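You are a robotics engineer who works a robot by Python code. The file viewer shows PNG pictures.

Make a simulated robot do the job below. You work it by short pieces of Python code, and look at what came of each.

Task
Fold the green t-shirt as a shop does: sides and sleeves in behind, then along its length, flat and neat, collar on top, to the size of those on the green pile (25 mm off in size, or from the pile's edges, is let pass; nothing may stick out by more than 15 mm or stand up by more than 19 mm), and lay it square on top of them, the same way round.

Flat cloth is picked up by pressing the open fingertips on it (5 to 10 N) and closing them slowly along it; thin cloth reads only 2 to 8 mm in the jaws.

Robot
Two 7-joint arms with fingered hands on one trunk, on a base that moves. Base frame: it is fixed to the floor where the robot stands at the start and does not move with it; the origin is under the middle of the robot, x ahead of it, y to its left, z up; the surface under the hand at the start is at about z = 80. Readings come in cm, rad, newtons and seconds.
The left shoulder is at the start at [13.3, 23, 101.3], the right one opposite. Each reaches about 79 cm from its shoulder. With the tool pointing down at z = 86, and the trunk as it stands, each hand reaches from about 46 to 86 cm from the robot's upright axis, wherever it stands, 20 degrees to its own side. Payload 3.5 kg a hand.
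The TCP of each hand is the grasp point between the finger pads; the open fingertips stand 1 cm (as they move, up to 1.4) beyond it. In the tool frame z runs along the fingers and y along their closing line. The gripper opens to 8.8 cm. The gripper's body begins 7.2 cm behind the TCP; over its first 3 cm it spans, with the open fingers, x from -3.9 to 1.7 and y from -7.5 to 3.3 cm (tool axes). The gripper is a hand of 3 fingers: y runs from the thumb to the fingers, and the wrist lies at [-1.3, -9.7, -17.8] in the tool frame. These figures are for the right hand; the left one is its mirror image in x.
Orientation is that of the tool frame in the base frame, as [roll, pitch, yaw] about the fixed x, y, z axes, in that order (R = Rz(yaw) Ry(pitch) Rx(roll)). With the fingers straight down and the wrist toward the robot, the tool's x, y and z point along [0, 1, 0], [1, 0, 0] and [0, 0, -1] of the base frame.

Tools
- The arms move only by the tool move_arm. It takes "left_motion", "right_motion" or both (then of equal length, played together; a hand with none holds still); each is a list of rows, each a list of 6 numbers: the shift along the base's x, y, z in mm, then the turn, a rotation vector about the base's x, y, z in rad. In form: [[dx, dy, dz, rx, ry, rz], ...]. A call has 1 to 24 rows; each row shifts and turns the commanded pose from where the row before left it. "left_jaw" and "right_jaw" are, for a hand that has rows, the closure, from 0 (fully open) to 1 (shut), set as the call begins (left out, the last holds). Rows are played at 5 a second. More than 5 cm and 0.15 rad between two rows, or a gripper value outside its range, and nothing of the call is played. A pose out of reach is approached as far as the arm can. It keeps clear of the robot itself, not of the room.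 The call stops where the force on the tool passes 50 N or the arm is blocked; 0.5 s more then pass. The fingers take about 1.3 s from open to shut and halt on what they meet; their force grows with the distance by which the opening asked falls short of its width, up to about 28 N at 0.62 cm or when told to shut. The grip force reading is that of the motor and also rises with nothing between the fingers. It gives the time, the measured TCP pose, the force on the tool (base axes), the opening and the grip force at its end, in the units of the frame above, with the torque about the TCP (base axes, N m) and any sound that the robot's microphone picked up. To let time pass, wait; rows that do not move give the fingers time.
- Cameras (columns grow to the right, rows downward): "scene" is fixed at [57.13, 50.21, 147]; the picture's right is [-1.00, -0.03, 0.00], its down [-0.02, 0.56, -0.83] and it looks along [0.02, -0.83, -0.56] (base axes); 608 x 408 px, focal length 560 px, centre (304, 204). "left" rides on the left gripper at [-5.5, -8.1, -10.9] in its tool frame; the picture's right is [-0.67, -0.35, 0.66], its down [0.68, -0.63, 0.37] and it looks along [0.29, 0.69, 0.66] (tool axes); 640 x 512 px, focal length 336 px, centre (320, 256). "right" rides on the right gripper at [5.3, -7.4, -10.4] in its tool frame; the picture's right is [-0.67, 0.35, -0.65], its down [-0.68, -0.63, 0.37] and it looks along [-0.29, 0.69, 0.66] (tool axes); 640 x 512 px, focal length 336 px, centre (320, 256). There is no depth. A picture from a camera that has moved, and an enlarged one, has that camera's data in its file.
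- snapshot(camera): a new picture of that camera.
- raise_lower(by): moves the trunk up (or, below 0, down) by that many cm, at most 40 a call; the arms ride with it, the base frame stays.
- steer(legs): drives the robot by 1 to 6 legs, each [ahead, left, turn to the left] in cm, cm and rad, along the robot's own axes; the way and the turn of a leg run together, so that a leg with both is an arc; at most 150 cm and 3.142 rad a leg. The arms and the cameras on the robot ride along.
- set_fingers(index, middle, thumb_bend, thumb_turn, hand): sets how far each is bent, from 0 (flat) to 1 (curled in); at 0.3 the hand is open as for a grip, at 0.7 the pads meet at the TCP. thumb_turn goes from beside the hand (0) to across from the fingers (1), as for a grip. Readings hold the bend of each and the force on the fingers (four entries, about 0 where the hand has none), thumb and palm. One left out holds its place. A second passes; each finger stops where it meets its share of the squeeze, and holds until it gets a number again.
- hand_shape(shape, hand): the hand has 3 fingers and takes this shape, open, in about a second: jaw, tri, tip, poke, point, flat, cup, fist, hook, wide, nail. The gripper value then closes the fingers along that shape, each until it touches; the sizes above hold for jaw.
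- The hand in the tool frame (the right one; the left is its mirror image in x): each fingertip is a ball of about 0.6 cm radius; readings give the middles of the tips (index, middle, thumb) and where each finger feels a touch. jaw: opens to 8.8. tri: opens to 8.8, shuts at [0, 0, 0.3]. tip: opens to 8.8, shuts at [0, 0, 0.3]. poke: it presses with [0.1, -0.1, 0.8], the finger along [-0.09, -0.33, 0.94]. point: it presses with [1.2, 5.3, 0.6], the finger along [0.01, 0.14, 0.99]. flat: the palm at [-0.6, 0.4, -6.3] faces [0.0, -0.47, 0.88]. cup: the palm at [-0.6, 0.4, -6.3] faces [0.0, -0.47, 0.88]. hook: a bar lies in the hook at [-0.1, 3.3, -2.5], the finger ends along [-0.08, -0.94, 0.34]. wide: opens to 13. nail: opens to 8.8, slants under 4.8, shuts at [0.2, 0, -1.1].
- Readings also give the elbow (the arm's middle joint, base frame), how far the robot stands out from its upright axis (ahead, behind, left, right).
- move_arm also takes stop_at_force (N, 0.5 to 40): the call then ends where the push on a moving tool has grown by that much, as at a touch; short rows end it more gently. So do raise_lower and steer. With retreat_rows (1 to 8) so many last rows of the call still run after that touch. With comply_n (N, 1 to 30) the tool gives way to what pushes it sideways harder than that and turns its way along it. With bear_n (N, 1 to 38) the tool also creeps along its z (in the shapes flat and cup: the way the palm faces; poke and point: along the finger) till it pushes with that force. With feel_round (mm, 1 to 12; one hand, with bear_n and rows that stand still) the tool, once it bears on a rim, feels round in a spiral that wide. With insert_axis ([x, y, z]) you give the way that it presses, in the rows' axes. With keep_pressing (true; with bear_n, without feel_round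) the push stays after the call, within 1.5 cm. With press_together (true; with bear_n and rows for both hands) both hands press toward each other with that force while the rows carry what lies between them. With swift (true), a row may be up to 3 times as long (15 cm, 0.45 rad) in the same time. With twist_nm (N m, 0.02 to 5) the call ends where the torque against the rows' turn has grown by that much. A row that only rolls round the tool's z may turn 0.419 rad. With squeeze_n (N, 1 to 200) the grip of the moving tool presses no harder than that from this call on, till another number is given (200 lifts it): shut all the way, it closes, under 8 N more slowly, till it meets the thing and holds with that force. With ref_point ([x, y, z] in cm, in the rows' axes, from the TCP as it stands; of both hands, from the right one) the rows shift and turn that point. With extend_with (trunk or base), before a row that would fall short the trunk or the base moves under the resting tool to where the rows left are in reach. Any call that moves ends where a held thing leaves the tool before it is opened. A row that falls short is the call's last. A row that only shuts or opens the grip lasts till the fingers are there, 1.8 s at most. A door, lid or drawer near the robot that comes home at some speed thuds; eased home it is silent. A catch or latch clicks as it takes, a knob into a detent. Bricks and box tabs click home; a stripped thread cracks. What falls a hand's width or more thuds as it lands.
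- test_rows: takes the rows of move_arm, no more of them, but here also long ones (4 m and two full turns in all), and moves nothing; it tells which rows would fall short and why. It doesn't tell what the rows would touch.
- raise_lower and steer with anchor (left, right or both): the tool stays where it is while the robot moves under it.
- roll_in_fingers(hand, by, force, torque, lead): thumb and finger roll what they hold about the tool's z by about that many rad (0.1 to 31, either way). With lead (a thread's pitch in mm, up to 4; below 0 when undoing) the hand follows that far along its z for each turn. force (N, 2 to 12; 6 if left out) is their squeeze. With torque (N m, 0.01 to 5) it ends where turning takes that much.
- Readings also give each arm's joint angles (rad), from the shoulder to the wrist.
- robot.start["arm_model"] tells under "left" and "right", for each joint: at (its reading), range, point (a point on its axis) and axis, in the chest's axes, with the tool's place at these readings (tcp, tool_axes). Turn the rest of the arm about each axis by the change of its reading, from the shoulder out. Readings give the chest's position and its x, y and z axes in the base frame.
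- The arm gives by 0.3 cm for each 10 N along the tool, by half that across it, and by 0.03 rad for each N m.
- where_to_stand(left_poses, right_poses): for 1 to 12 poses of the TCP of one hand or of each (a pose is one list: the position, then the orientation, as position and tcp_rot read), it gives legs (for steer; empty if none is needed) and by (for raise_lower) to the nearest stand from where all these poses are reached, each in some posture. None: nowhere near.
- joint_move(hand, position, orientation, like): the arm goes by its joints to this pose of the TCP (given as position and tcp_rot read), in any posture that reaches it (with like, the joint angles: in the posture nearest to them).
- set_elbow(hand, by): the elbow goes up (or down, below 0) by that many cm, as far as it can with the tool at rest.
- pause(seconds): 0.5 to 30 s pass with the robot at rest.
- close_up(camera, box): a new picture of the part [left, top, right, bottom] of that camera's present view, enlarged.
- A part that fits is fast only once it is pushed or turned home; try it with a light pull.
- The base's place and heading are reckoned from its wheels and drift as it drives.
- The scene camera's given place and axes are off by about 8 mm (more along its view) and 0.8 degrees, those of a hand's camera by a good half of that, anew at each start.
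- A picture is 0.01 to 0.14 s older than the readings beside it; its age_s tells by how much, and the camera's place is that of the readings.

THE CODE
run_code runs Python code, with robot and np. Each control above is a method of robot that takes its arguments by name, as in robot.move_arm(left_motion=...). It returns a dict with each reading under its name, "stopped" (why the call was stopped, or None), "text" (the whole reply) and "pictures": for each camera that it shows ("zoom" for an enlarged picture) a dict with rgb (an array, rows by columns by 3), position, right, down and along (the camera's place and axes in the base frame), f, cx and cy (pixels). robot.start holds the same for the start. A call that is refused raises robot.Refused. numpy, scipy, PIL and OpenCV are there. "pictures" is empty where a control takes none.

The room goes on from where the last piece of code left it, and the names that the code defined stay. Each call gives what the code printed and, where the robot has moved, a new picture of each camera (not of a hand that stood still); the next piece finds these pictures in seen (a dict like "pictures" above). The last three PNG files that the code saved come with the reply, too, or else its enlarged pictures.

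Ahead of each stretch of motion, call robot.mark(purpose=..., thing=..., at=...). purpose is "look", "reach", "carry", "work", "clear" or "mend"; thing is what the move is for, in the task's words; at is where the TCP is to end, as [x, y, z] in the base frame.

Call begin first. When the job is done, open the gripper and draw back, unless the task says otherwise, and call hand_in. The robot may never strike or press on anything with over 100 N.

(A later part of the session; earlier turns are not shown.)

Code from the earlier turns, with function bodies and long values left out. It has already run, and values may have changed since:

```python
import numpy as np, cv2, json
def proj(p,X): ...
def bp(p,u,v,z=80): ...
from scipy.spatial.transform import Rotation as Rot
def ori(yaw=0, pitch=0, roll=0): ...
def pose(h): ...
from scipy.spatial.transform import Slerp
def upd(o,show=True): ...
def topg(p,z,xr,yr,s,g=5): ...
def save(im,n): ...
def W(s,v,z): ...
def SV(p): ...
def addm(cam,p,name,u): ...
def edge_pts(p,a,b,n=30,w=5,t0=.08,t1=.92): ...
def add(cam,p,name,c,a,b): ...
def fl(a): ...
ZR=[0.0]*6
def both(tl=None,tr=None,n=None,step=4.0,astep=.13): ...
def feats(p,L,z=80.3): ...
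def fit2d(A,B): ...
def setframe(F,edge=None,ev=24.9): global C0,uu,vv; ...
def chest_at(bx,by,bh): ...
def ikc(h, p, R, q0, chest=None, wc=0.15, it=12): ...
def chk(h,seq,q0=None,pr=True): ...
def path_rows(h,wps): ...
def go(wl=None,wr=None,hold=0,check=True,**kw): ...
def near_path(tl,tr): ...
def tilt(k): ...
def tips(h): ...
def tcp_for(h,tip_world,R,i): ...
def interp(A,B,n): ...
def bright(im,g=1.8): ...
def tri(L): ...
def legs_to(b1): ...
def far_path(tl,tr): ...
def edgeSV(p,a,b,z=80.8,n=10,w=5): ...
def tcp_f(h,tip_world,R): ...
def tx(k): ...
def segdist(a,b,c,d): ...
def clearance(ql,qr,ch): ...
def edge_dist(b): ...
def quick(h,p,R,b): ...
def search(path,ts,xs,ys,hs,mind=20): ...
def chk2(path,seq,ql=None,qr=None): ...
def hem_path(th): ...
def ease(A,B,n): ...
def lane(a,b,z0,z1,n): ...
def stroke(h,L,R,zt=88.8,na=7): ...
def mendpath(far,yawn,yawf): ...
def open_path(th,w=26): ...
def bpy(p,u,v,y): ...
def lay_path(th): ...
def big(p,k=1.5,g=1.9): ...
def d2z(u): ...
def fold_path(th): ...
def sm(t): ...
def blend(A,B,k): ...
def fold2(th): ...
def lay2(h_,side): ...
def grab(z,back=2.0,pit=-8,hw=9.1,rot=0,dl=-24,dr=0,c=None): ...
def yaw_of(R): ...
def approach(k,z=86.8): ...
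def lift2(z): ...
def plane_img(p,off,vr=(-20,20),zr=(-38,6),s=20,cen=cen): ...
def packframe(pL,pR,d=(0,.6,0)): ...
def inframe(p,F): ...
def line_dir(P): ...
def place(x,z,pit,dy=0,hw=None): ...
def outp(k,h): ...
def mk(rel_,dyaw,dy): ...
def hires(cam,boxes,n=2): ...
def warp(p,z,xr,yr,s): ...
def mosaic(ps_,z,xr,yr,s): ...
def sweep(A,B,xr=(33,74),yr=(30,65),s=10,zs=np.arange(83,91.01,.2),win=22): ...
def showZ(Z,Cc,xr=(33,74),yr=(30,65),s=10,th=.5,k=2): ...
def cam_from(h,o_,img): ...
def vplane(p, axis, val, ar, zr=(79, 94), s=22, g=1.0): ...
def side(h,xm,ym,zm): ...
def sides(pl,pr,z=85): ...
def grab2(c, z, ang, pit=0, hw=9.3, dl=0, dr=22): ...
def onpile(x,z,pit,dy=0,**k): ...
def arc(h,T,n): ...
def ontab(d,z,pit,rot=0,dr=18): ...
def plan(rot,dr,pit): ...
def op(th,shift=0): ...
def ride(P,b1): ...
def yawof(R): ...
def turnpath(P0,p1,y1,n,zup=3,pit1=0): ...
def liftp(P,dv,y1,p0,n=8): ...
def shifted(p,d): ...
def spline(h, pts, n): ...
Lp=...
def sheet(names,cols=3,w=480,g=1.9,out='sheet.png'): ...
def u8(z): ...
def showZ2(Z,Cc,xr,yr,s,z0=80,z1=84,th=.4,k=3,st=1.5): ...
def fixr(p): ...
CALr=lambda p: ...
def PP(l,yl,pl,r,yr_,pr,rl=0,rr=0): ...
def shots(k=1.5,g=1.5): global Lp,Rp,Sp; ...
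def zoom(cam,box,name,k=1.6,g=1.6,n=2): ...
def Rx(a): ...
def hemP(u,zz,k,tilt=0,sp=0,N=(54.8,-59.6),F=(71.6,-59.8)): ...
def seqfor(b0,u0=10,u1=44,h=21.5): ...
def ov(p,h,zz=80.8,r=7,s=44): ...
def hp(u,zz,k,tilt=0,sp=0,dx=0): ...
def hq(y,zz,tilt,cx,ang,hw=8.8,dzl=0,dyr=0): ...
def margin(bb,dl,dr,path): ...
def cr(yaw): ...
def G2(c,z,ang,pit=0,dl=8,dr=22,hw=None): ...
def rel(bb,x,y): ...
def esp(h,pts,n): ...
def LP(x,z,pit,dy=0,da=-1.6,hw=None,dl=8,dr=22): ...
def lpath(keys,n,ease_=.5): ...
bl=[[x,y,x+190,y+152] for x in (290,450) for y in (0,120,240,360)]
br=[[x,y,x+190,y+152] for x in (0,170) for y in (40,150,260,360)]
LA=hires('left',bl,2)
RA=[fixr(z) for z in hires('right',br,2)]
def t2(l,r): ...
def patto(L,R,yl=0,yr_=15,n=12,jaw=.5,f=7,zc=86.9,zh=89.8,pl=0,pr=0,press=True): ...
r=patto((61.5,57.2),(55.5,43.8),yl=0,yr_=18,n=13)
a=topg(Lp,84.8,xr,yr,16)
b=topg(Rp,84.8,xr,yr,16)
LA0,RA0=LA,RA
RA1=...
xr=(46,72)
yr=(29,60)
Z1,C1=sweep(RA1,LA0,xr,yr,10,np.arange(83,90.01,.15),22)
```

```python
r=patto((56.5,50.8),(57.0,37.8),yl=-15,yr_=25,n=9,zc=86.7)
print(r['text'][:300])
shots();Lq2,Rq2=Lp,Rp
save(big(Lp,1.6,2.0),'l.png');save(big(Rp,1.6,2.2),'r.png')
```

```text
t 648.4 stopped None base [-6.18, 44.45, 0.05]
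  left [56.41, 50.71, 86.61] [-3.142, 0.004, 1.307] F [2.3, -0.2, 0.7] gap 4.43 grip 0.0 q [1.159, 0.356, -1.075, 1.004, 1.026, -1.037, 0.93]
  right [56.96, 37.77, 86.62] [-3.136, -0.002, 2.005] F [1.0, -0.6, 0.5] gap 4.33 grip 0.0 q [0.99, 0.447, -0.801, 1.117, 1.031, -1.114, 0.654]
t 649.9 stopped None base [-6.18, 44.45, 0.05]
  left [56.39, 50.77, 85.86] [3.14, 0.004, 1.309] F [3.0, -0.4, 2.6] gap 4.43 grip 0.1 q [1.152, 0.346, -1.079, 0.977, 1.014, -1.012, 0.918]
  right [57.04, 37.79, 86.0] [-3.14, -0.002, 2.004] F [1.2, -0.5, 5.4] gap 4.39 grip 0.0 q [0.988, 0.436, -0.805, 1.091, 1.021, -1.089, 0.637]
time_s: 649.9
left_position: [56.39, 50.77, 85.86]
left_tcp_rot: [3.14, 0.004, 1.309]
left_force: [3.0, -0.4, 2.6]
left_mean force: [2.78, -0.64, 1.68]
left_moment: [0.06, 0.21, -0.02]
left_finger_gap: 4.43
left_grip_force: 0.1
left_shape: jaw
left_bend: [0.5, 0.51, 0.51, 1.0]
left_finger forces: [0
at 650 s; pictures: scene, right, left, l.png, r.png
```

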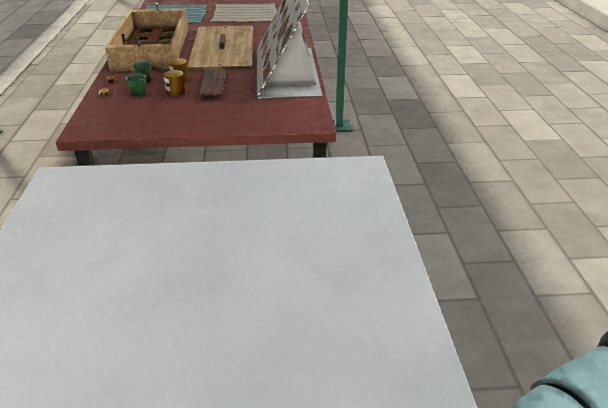

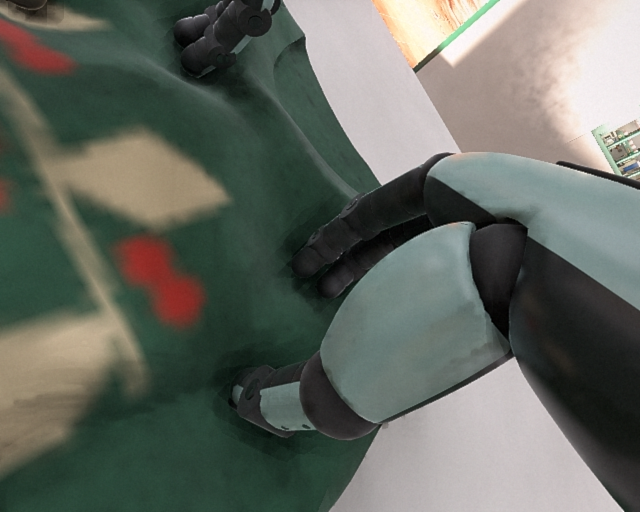

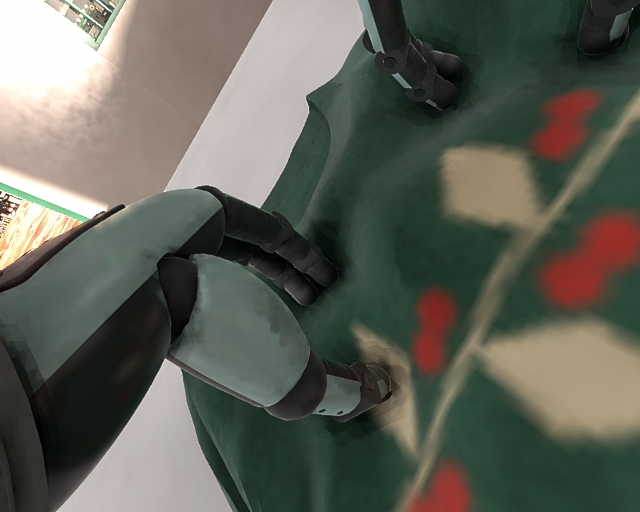

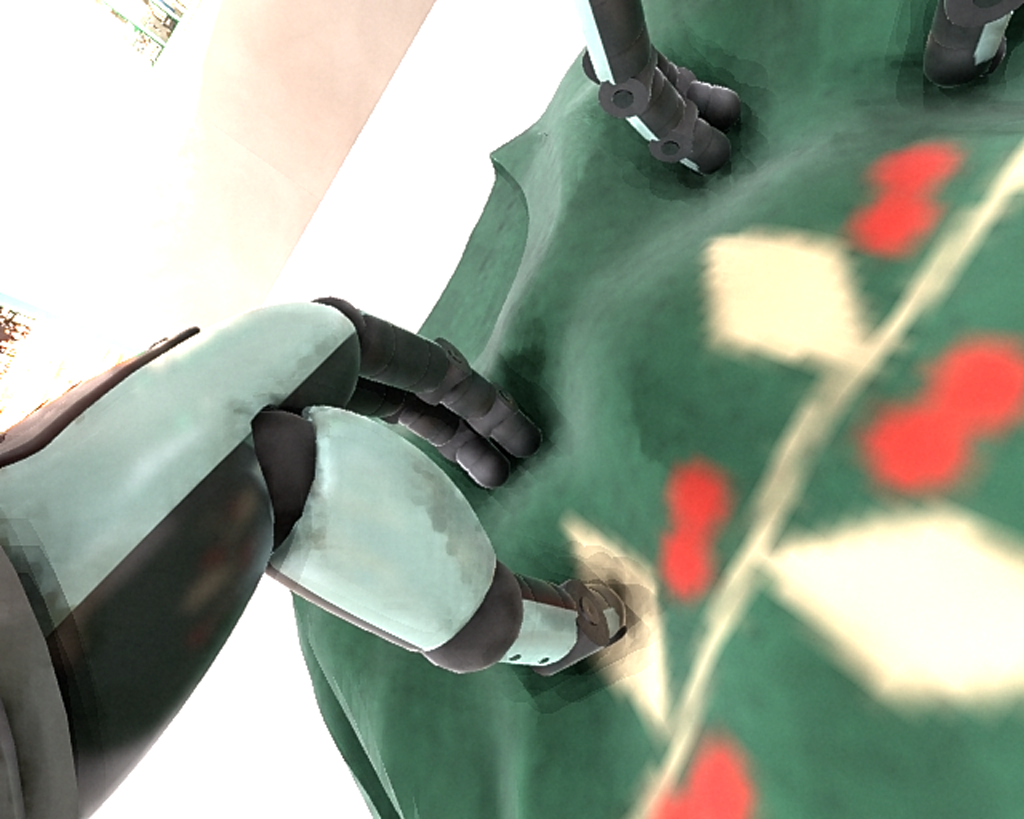

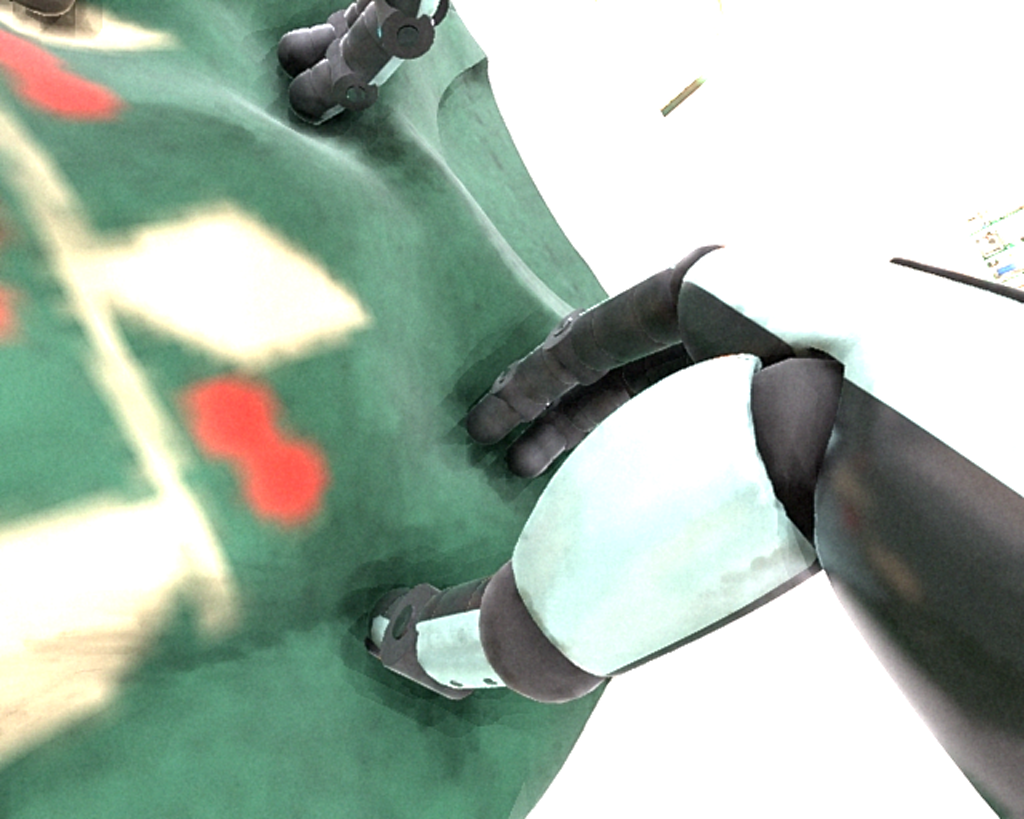

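```python
L0=LA0[0]
print('R collar (two left views)',tri([(Lq2,(491/1.6,155/1.6))]+[(dict(Lq2,**{k:LA0[0][k] for k in ()}),(0,0))][:0]+[(LA0[4],proj(LA0[4],bp(LA0[4],0,0,85))[0])][:0]) if False else '')
for z in (84,84.5,85,85.5): print(z,'right collar',bp(Lq2,491/1.6,155/1.6,z).round(1),'left collar',bp(Rq2,487/1.6,59/1.6,z).round(1))
LA2=hires('left',[[x,y,x+250,y+200] for x in (200,390) for y in (0,160,312)],2)
RA2=[fixr(z) for z in hires('right',[[x,y,x+250,y+200] for x in (0,180) for y in (0,160,312)],2)]
xr=(44,74);yr=(33,58)
Z2,C2=sweep(RA2,LA2,xr,yr,12,np.arange(83,90.01,.1),22)
save(showZ2(Z2,C2,xr,yr,12,84,89,.3,3,1.3),'z.png')
print('leaf tip',tri([(Lq2,(708/1.6,238/1.6)),(Rq2,(371/1.6,322/1.6))]))
```

```text
R collar (two left views) 
84 right collar [74.2 39.7 84. ] left collar [72.3 55.4 84. ]
84.5 right collar [73.2 40.  84.5] left collar [71.3 54.7 84.5]
85 right collar [72.1 40.3 85. ] left collar [70.3 54.  85. ]
85.5 right collar [71.1 40.6 85.5] left collar [69.3 53.3 85.5]
leaf tip (array([56.37847836, 42.55383681, 86.57537616]), [0.04, 0.04])
at 650 s; pictures: z.png
```

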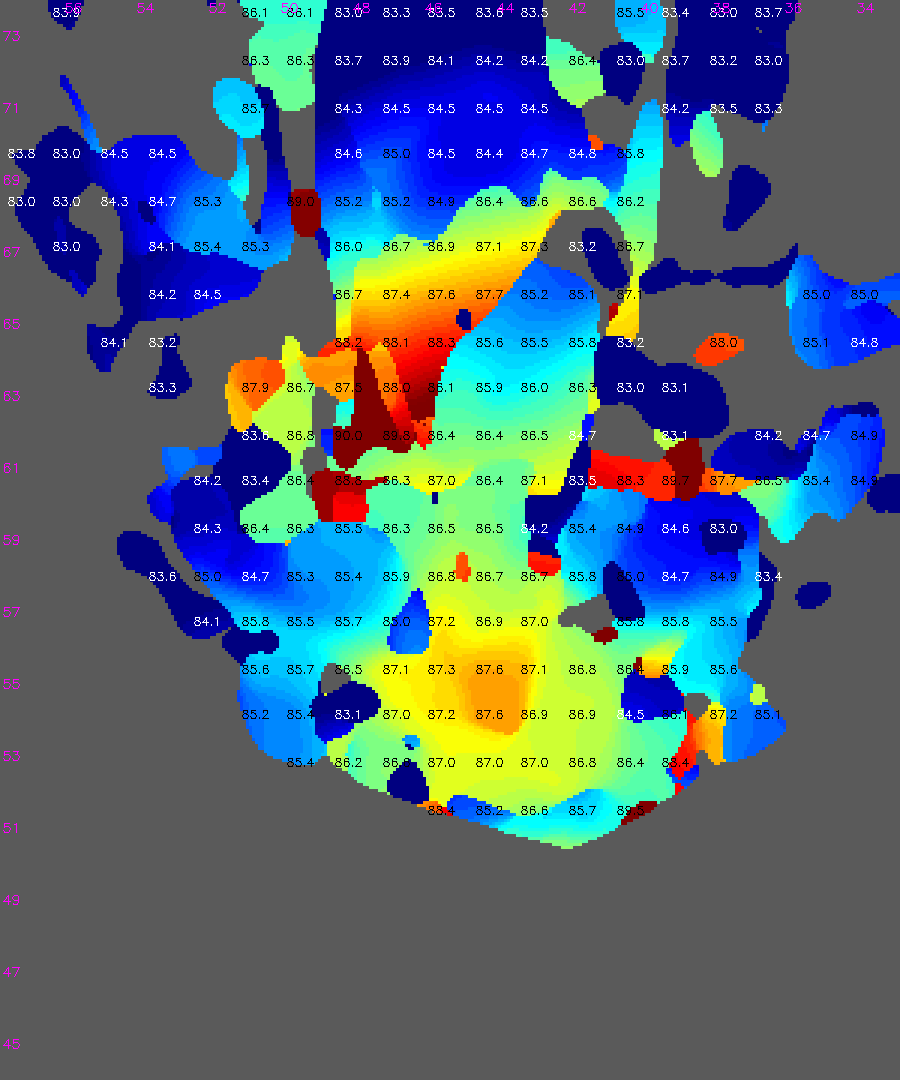

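```python
def topm(PS,z,xr,yr,s,g=1,gain=2.2):
    out=None
    for p in PS:
        X,Y=np.meshgrid(xr[1]-np.arange(int((xr[1]-xr[0])*s))/s,yr[1]-np.arange(int((yr[1]-yr[0])*s))/s,indexing='ij')
        uv,d=proj(p,np.stack([X,Y,np.full_like(X,z)],-1));H_,W_=p['rgb'].shape[:2]
        m=(d>0)&(uv[...,0]>1)&(uv[...,0]<W_-2)&(uv[...,1]>1)&(uv[...,1]<H_-2)
        im=cv2.remap(p['rgb'].astype(np.float32),uv[...,0].astype(np.float32),uv[...,1].astype(np.float32),cv2.INTER_LINEAR)
        if out is None: out=np.zeros_like(im);done=np.zeros(m.shape,bool)
        out[m&~done]=im[m&~done];done|=m
    im=np.clip(out*gain,0,255).astype(np.uint8);o=im.copy()
    for x in range(int(np.ceil(xr[0])),int(xr[1])+1):
        if x%(2*g)==0: cv2.line(o,(0,int((xr[1]-x)*s)),(im.shape[1],int((xr[1]-x)*s)),(255,255,0),1)
    for y in range(int(np.ceil(yr[0])),int(yr[1])+1):
        if y%g==0: cv2.line(o,(int((yr[1]-y)*s),0),(int((yr[1]-y)*s),im.shape[0]),(255,255,0),1)
    im=(im*.8+o*.2).astype(np.uint8)
    for x in range(int(np.ceil(xr[0])),int(xr[1])+1):
        if x%(2*g)==0: cv2.putText(im,str(x),(2,int((xr[1]-x)*s)-2),0,.4,(255,0,0),1)
    for y in range(int(np.ceil(yr[0])),int(yr[1])+1):
        if y%g==0: cv2.putText(im,str(y),(int((yr[1]-y)*s)-7,12),0,.38,(255,0,0),1)
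    return im
xr=(34,72);yr=(53,63)
save(np.hstack([topm(LA0,85,xr,yr,28),topm(RA0,85,xr,yr,28,gain=2.6),topm(LA0,86.5,xr,yr,28),topm(RA0,86.5,xr,yr,28,gain=2.6)]),'t.png')
```

```text
at 650 s; pictures: t.png
```

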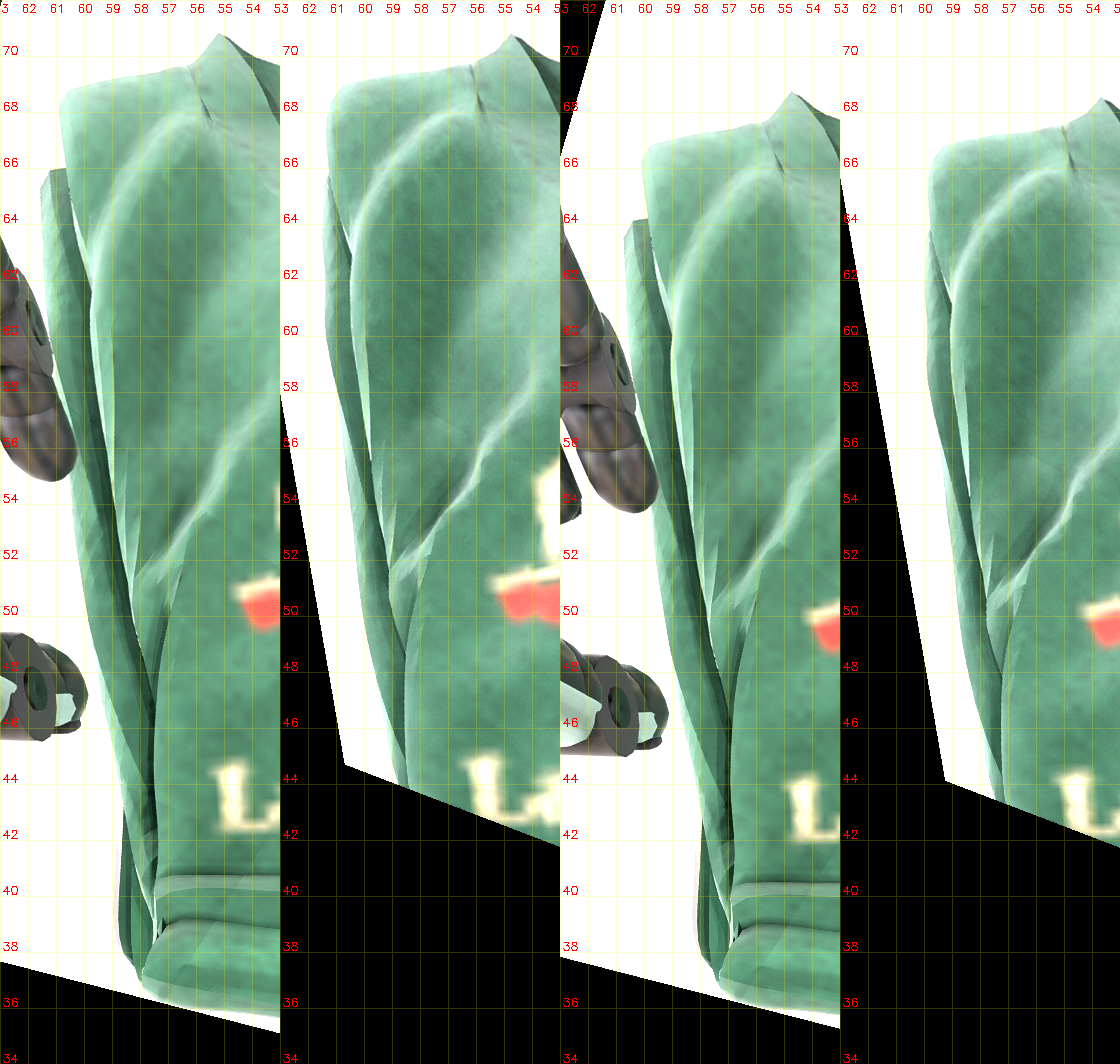

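```python
def hop(h,T,yw,zc,n,zh=89.6,pt=0):
    p,R0=pose(h);Rn=ori(yw,pt);T=np.array(T,float);d=T-p[:2]
    Rm=Slerp([0,1],Rot.from_matrix([R0,Rn]))(.5).as_matrix()
    return spline(h,[((p[0],p[1],p[2]+1.6),R0),((*(p[:2]+.08*d),zh-.3),R0),((*(p[:2]+.5*d),zh+.6),Rm),((*(T-.05*d),zh-.3),Rn),((*T,zc+1.4),Rn),((*T,zc),Rn)],n)
wl=hop('left',(53,55.3),10,86.2,10);wr=hop('right',(48.5,39.5),22,86.4,10)
robot.mark(purpose='reach',thing='green t-shirt',at=[53,55.3,86.2])
go(wl,wr,left_jaw=0.02,right_jaw=.5)
print(tips('left').round(2),tips('right').round(2))
shots();Lq3,Rq3=Lp,Rp
save(big(Lp,1.6,2.0),'l.png');save(big(Rp,1.6,2.2),'r.png')
```

```text
t 653.0 stopped None base [-6.18, 44.45, 0.05]
  left [53.01, 55.27, 86.11] [-3.14, -0.002, 1.744] F [0.6, -0.3, 0.6] gap 8.25 grip 0.0 q [1.061, 0.443, -1.065, 1.265, 0.88, -1.428, 1.609]
  right [48.44, 39.46, 86.22] [-3.142, -0.002, 1.96] F [0.7, 1.0, 1.2] gap 4.48 grip 0.0 q [0.813, 0.513, -0.829, 1.557, 0.885, -1.346, 1.035]
[[57.89 55.56 85.81]
 [57.64 56.98 85.75]
 [48.1  54.41 85.97]] [[50.8  41.04 85.91]
 [51.4  39.63 85.98]
 [45.77 38.44 85.92]]
at 653 s; pictures: scene, right, left, l.png, r.png
```

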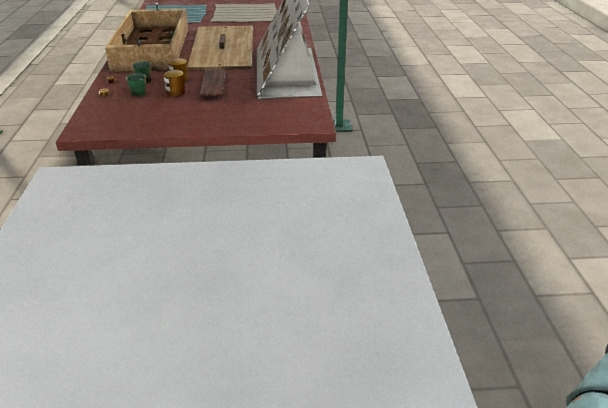

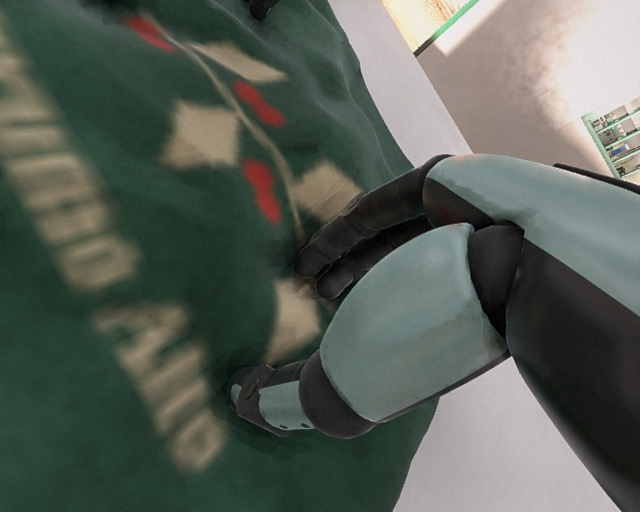

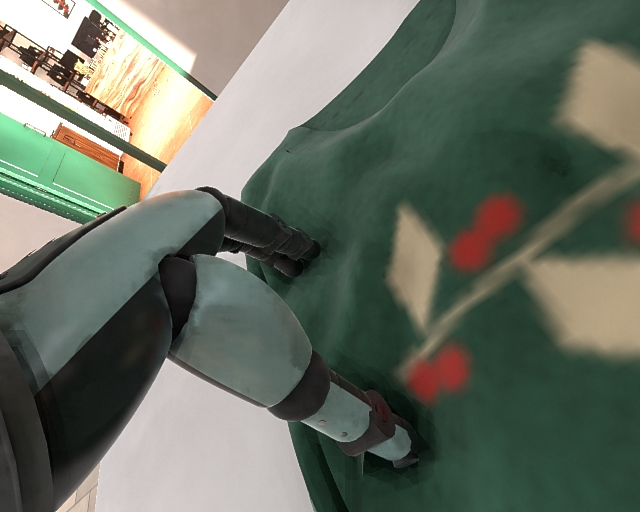

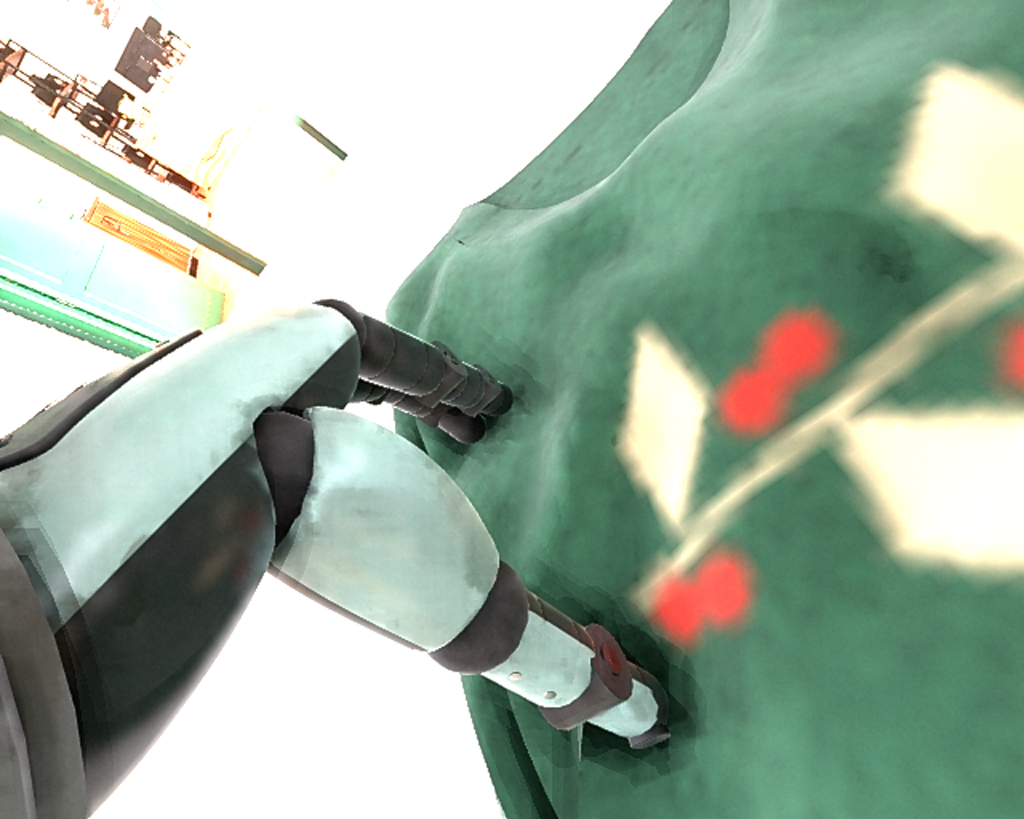

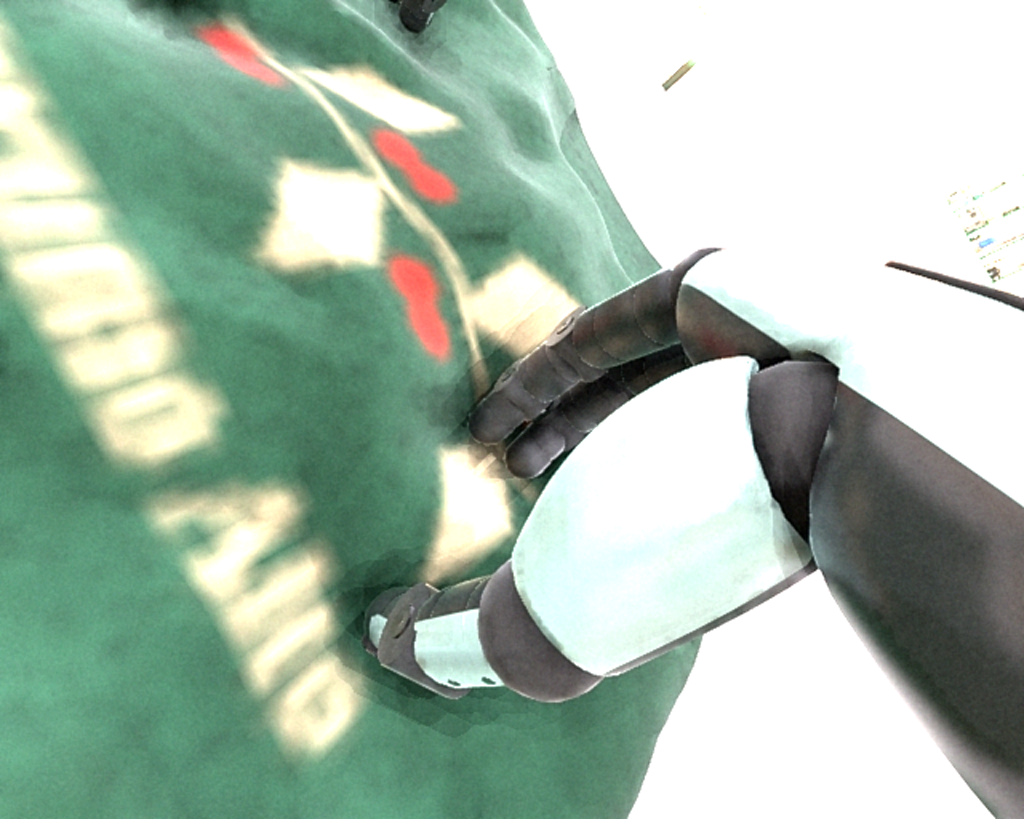

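```python
robot.mark(purpose='work',thing='green t-shirt',at=[53,56.5,86.1])
upd(robot.move_arm(left_motion=[[0,3,0,0,0,0]]*4,right_motion=[[0,2.2,0,0,0,0]]*4))
shots();Lq4,Rq4=Lp,Rp
xr=(42,73);yr=(48,64)
a=np.hstack([topm([Lq3],85.3,xr,yr,24),topm([Lq4],85.3,xr,yr,24)])
yr=(28,44)
b=np.hstack([topm([Rq3],85.8,xr,yr,24),topm([Rq4],85.8,xr,yr,24)])
save(a,'a.png');save(b,'b.png')
```

```text
t 654.3 stopped None base [-6.18, 44.45, 0.05]
  left [52.97, 56.47, 86.08] [-3.14, -0.002, 1.742] F [0.7, -0.7, 0.2] gap 8.11 grip 0.1 q [1.049, 0.475, -1.058, 1.288, 0.881, -1.417, 1.595]
  right [48.41, 40.31, 86.21] [-3.14, 0.0, 1.96] F [0.7, -1.1, 0.0] gap 4.45 grip 0.0 q [0.822, 0.492, -0.834, 1.543, 0.876, -1.354, 1.045]
at 654 s; pictures: scene, right, left, a.png, b.png
```

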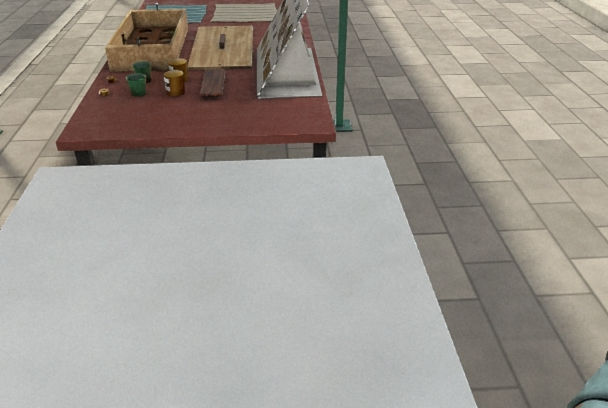

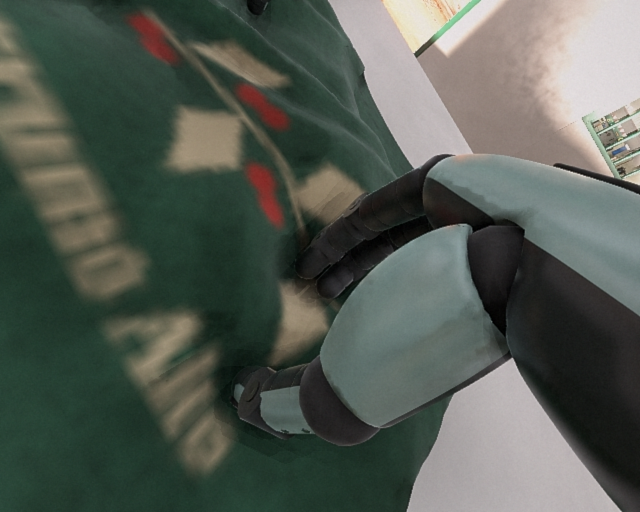

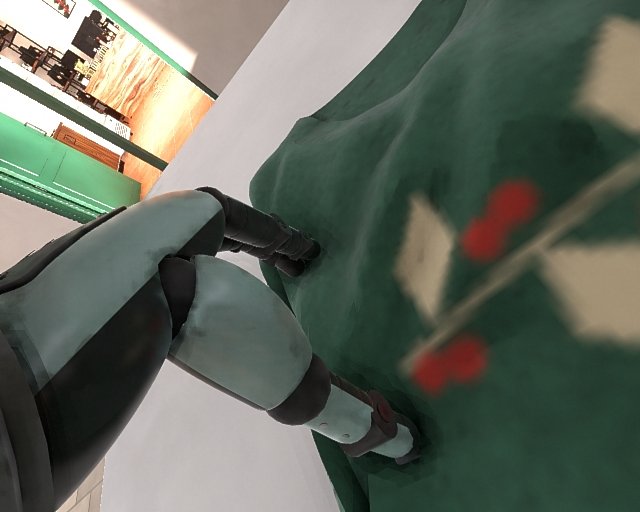

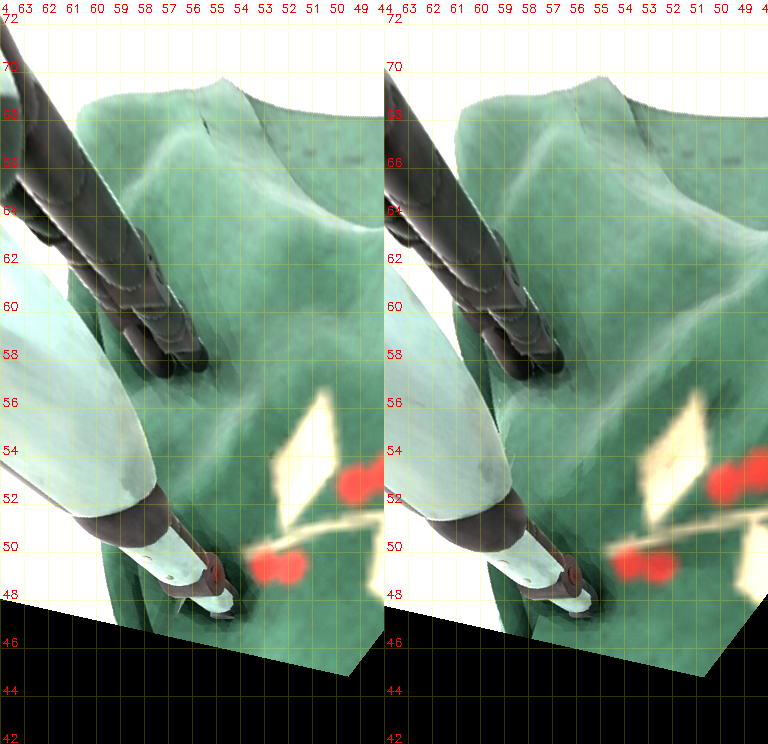

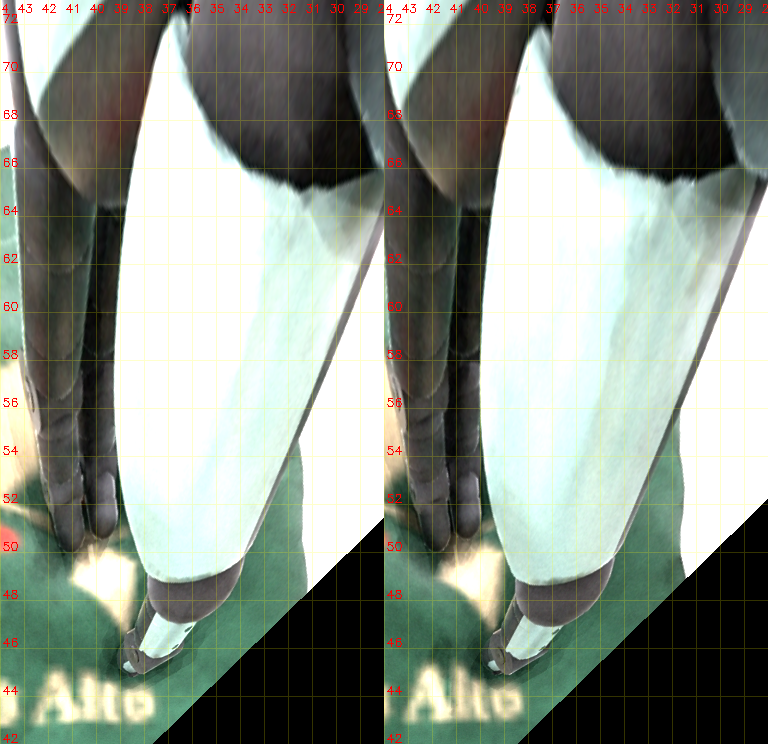

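```python
robot.mark(purpose='work',thing='green t-shirt',at=[53,56.5,85.7])
upd(robot.move_arm(left_motion=[ZR]*4,right_motion=[ZR]*4,bear_n=6))
pl,Rl=pose('left');pr,Rr=pose('right')
wl=spline('left',[(pl+[0,0,2],Rl),(pl+[-.5,0,4.5],Rl),((49,56,98),ori(0,0))],8)
wr=spline('right',[(pr+[0,0,2],Rr),(pr+[0,-.2,4.5],Rr),((48.5,37,98),ori(12,0))],8)
robot.mark(purpose='clear',thing='green t-shirt',at=[49,46.5,98])
go(wl,wr,left_jaw=.6,right_jaw=.6)
shots();Lq5,Rq5=Lp,Rp
LA=hires('left',bl,2);RA=[fixr(z) for z in hires('right',br,2)]
xr=(36,75);yr=(29,64)
Z,Cc=sweep(RA,LA,xr,yr,10,np.arange(83.5,89.01,.15),22)
save(showZ2(Z,Cc,xr,yr,10,84,89,.35,3,1.5),'z.png')
save(np.hstack([topm(LA,85.5,xr,yr,20,gain=2),topm(RA,85.5,xr,yr,20,gain=2.4)]),'t.png')
print(Lp['position'],Rp['position'])
```

```text
t 655.6 stopped None base [-6.18, 44.45, 0.05]
  left [52.91, 56.45, 85.64] [3.14, 0.0, 1.742] F [-0.4, -0.5, 4.4] gap 7.79 grip 0.1 q [1.044, 0.468, -1.061, 1.272, 0.869, -1.4, 1.59]
  right [48.37, 40.36, 85.83] [3.14, -0.002, 1.96] F [1.7, -0.8, 4.5] gap 4.35 grip 0.1 q [0.817, 0.487, -0.838, 1.531, 0.864, -1.335, 1.038]
t 656.8 stopped stopped in row 4 (right hand): the held thing left the tool; the commanded pose is now the measured one base [-6.18, 44.45, 0.05]
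  left [52.82, 56.46, 88.24] [-3.14, -0.002, 1.742] F [-0.4, 0.4, -0.2] gap 4.05 grip 3.1 q [1.058, 0.494, -1.023, 1.347, 0.923, -1.492, 1.607]
  right [48.39, 40.26, 88.38] [-3.14, -0.002, 1.96] F [0.3, -0.2, -0.4] gap 3.4 grip 0.0 q [0.84, 0.506, -0.81, 1.59, 0.925, -1.424, 1.07]
[45.71384921 49.56568346 99.37936675] [40.19739734 41.86923459 98.28410821]
at 657 s; pictures: scene, right, left, z.png, t.png
```

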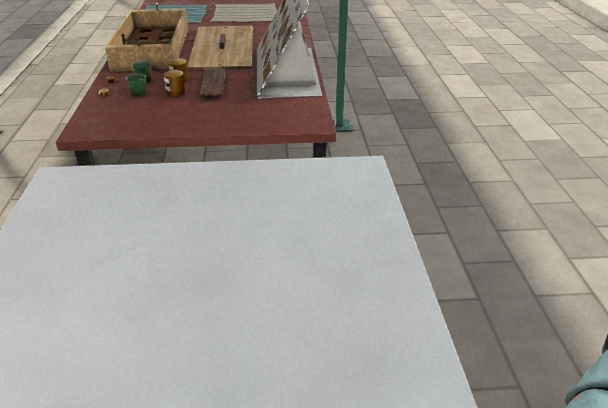

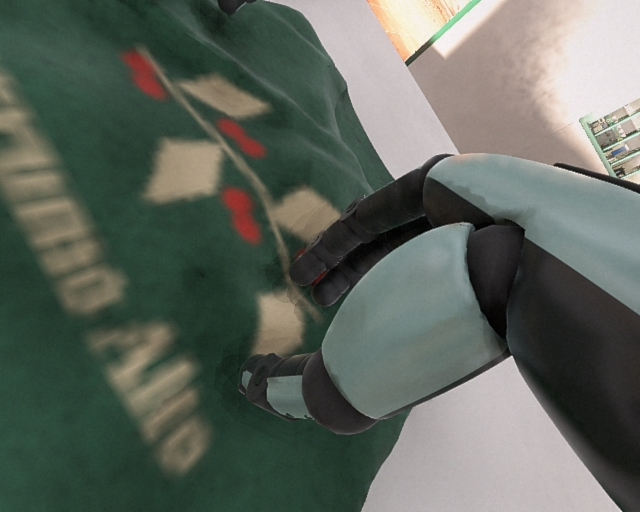

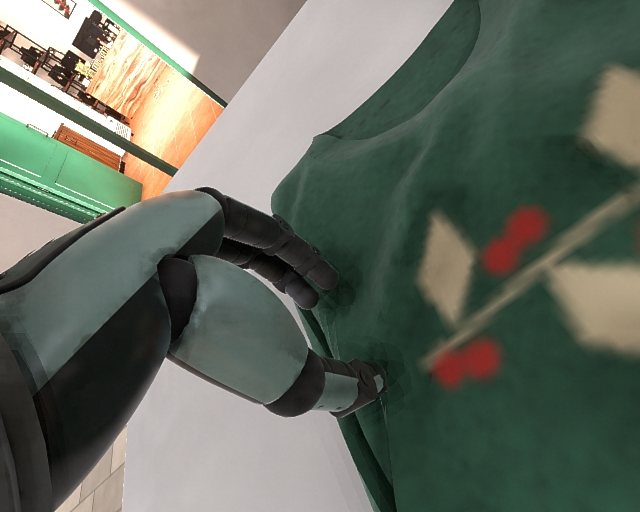

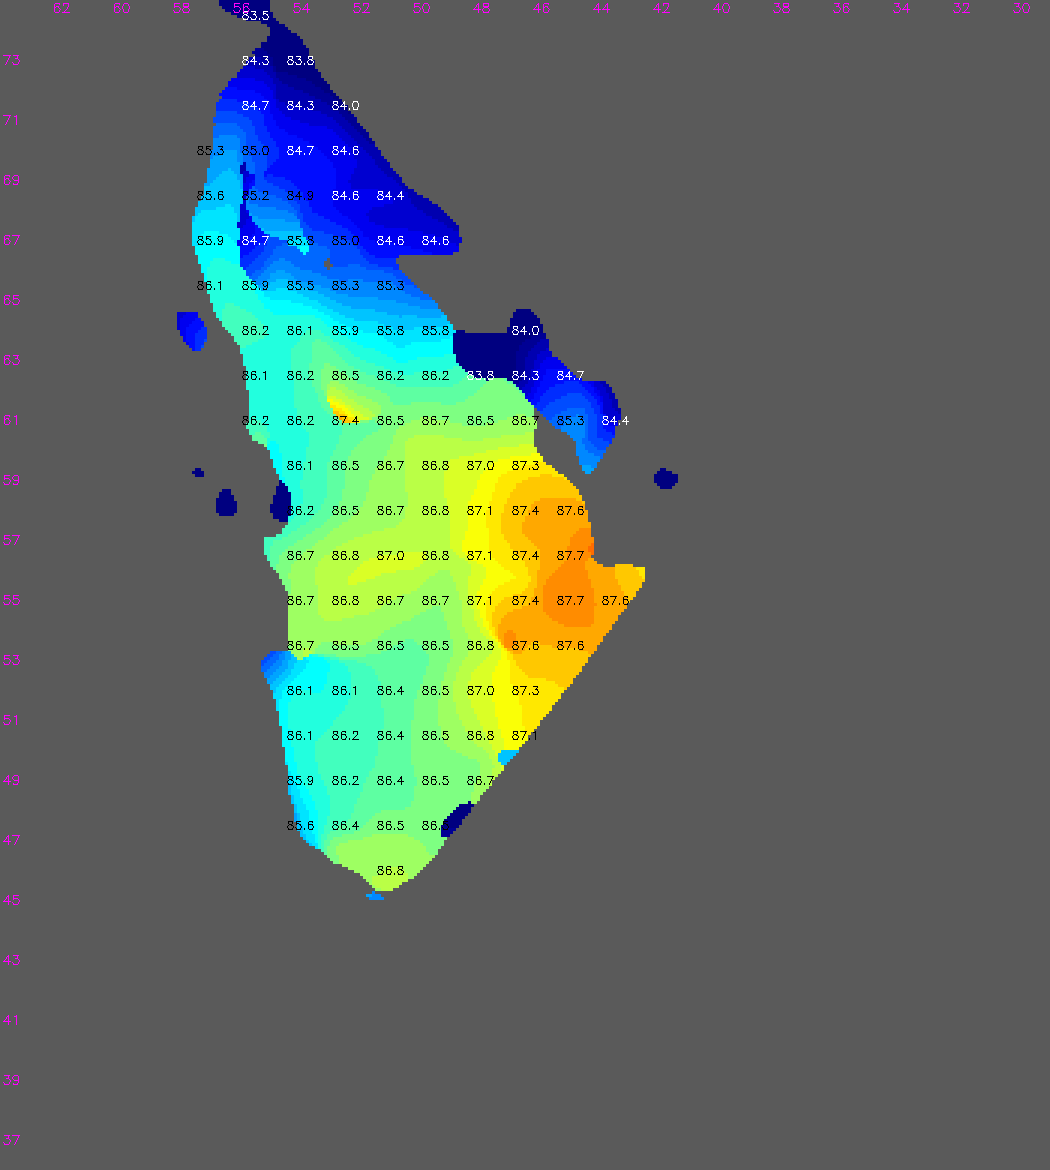

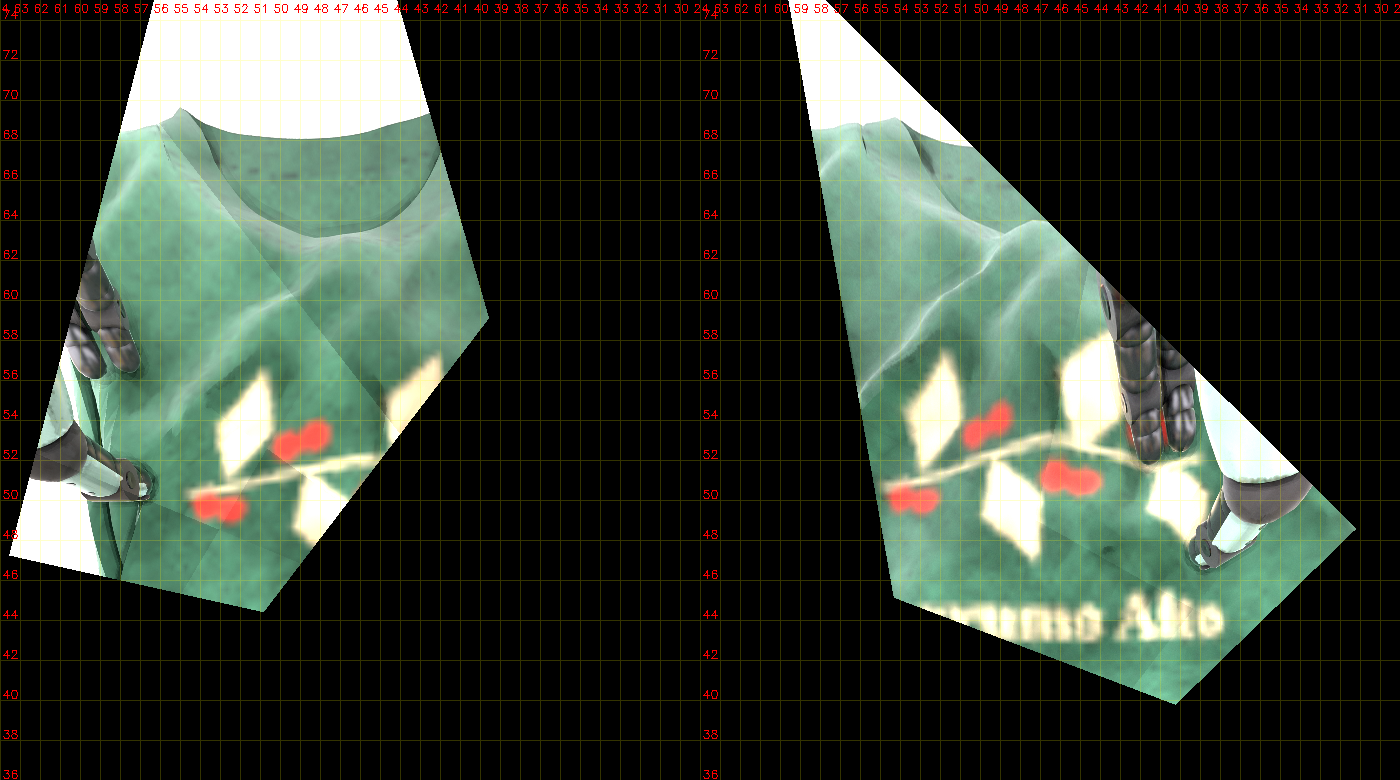

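```python
pl,Rl=pose('left');pr,Rr=pose('right')
wl=spline('left',[(pl+[0,1,3],ori(5,0)),((53,61.5,94),ori(-8,0)),((53,63,95.5),ori(-14,0))],8)
wr=spline('right',[(pr+[1.2,.8,1.5],Rr),((53,43.3,90.3),ori(18,0)),((55.2,44.7,89.2),ori(15,0)),((55.4,44.8,87.6),ori(15,0)),((55.4,44.8,86.5),ori(15,0))],8)
robot.mark(purpose='reach',thing='green t-shirt',at=[55.4,44.8,86.5])
go(wl,wr,left_jaw=.55,right_jaw=.72)
robot.mark(purpose='work',thing='green t-shirt',at=[55.4,44.8,85.9])
upd(robot.move_arm(right_motion=[ZR]*9,bear_n=10))
shots();Lq6,Rq6=Lp,Rp
LA6=hires('left',[[x,y,x+200,y+160] for x in (290,440) for y in (0,120,240,352)],2)
xr=(33,75);yr=(48,66)
save(topm(LA6+[Lp],85.3,xr,yr,26,gain=2),'t.png')
print(Lp['position'],Rp['position'])
```

```text
t 659.5 stopped None base [-6.18, 44.45, 0.05]
  left [53.02, 63.06, 95.52] [3.14, 0.003, 1.33] F [1.1, -0.1, -0.6] gap 3.88 grip 0.1 q [1.066, 0.785, -0.913, 1.499, 1.236, -1.274, 0.962]
  right [55.4, 44.8, 86.6] [-3.142, 0.002, 1.834] F [0.7, 0.9, -0.4] gap 2.6 grip 0.0 q [1.025, 0.271, -0.827, 1.084, 0.813, -1.248, 1.035]
t 661.8 stopped None base [-6.18, 44.45, 0.05]
  left [53.0, 62.97, 95.56] [3.14, 0.003, 1.33] F [1.3, -0.2, -0.5] gap 3.88 grip 0.1 q [1.07, 0.782, -0.913, 1.492, 1.236, -1.272, 0.958]
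  right [55.43, 44.84, 85.87] [3.136, 0.002, 1.834] F [0.9, -0.8, 9.2] gap 2.38 grip 0.0 q [1.021, 0.26, -0.834, 1.052, 0.794, -1.211, 1.021]
[ 43.70753163  59.48413545 106.6297202 ] [47.40263268 47.45628527 95.70802941]
at 662 s; pictures: scene, right, left, t.png
```

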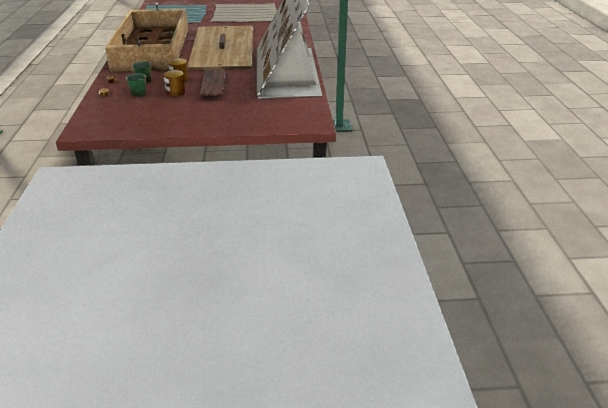

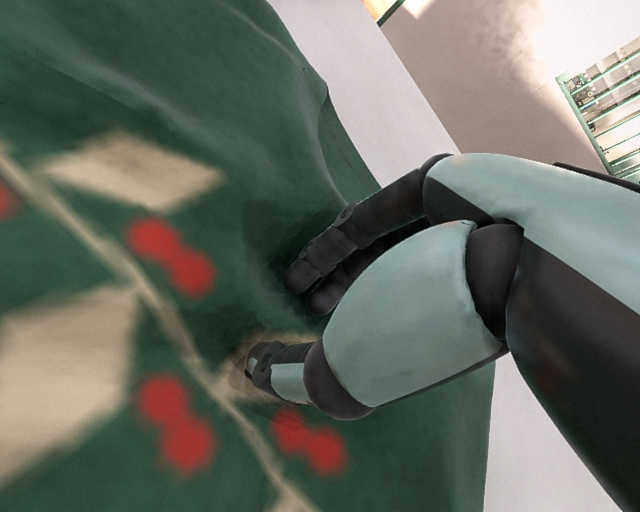

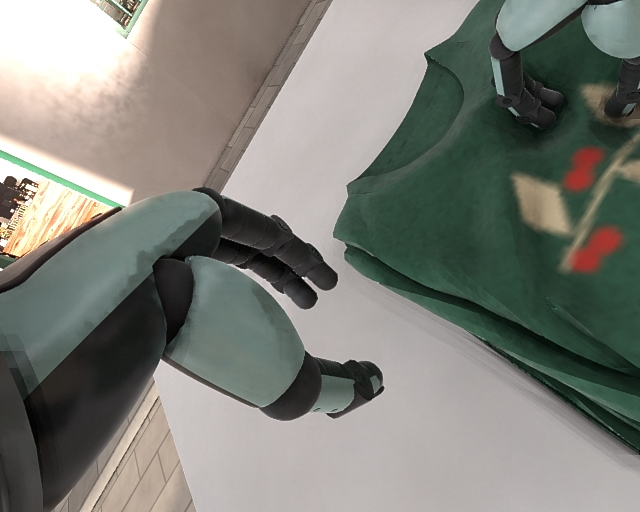

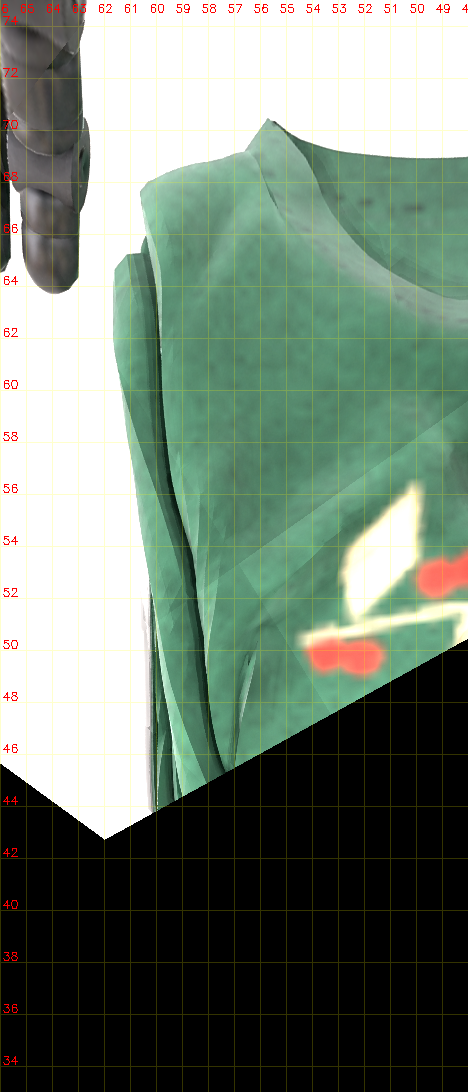

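```python
zoom('left',[320,180,500,324],'a.png',1.6,2.2,4)
zoom('left',[450,300,640,470],'b.png',1.6,2.2,4)
xr=(42,70);yr=(55,63)
save(topm(LA6+[Lp],85.0,xr,yr,45,gain=2.3),'t.png')
```

```text
at 662 s; pictures: a.png, b.png, t.png
```

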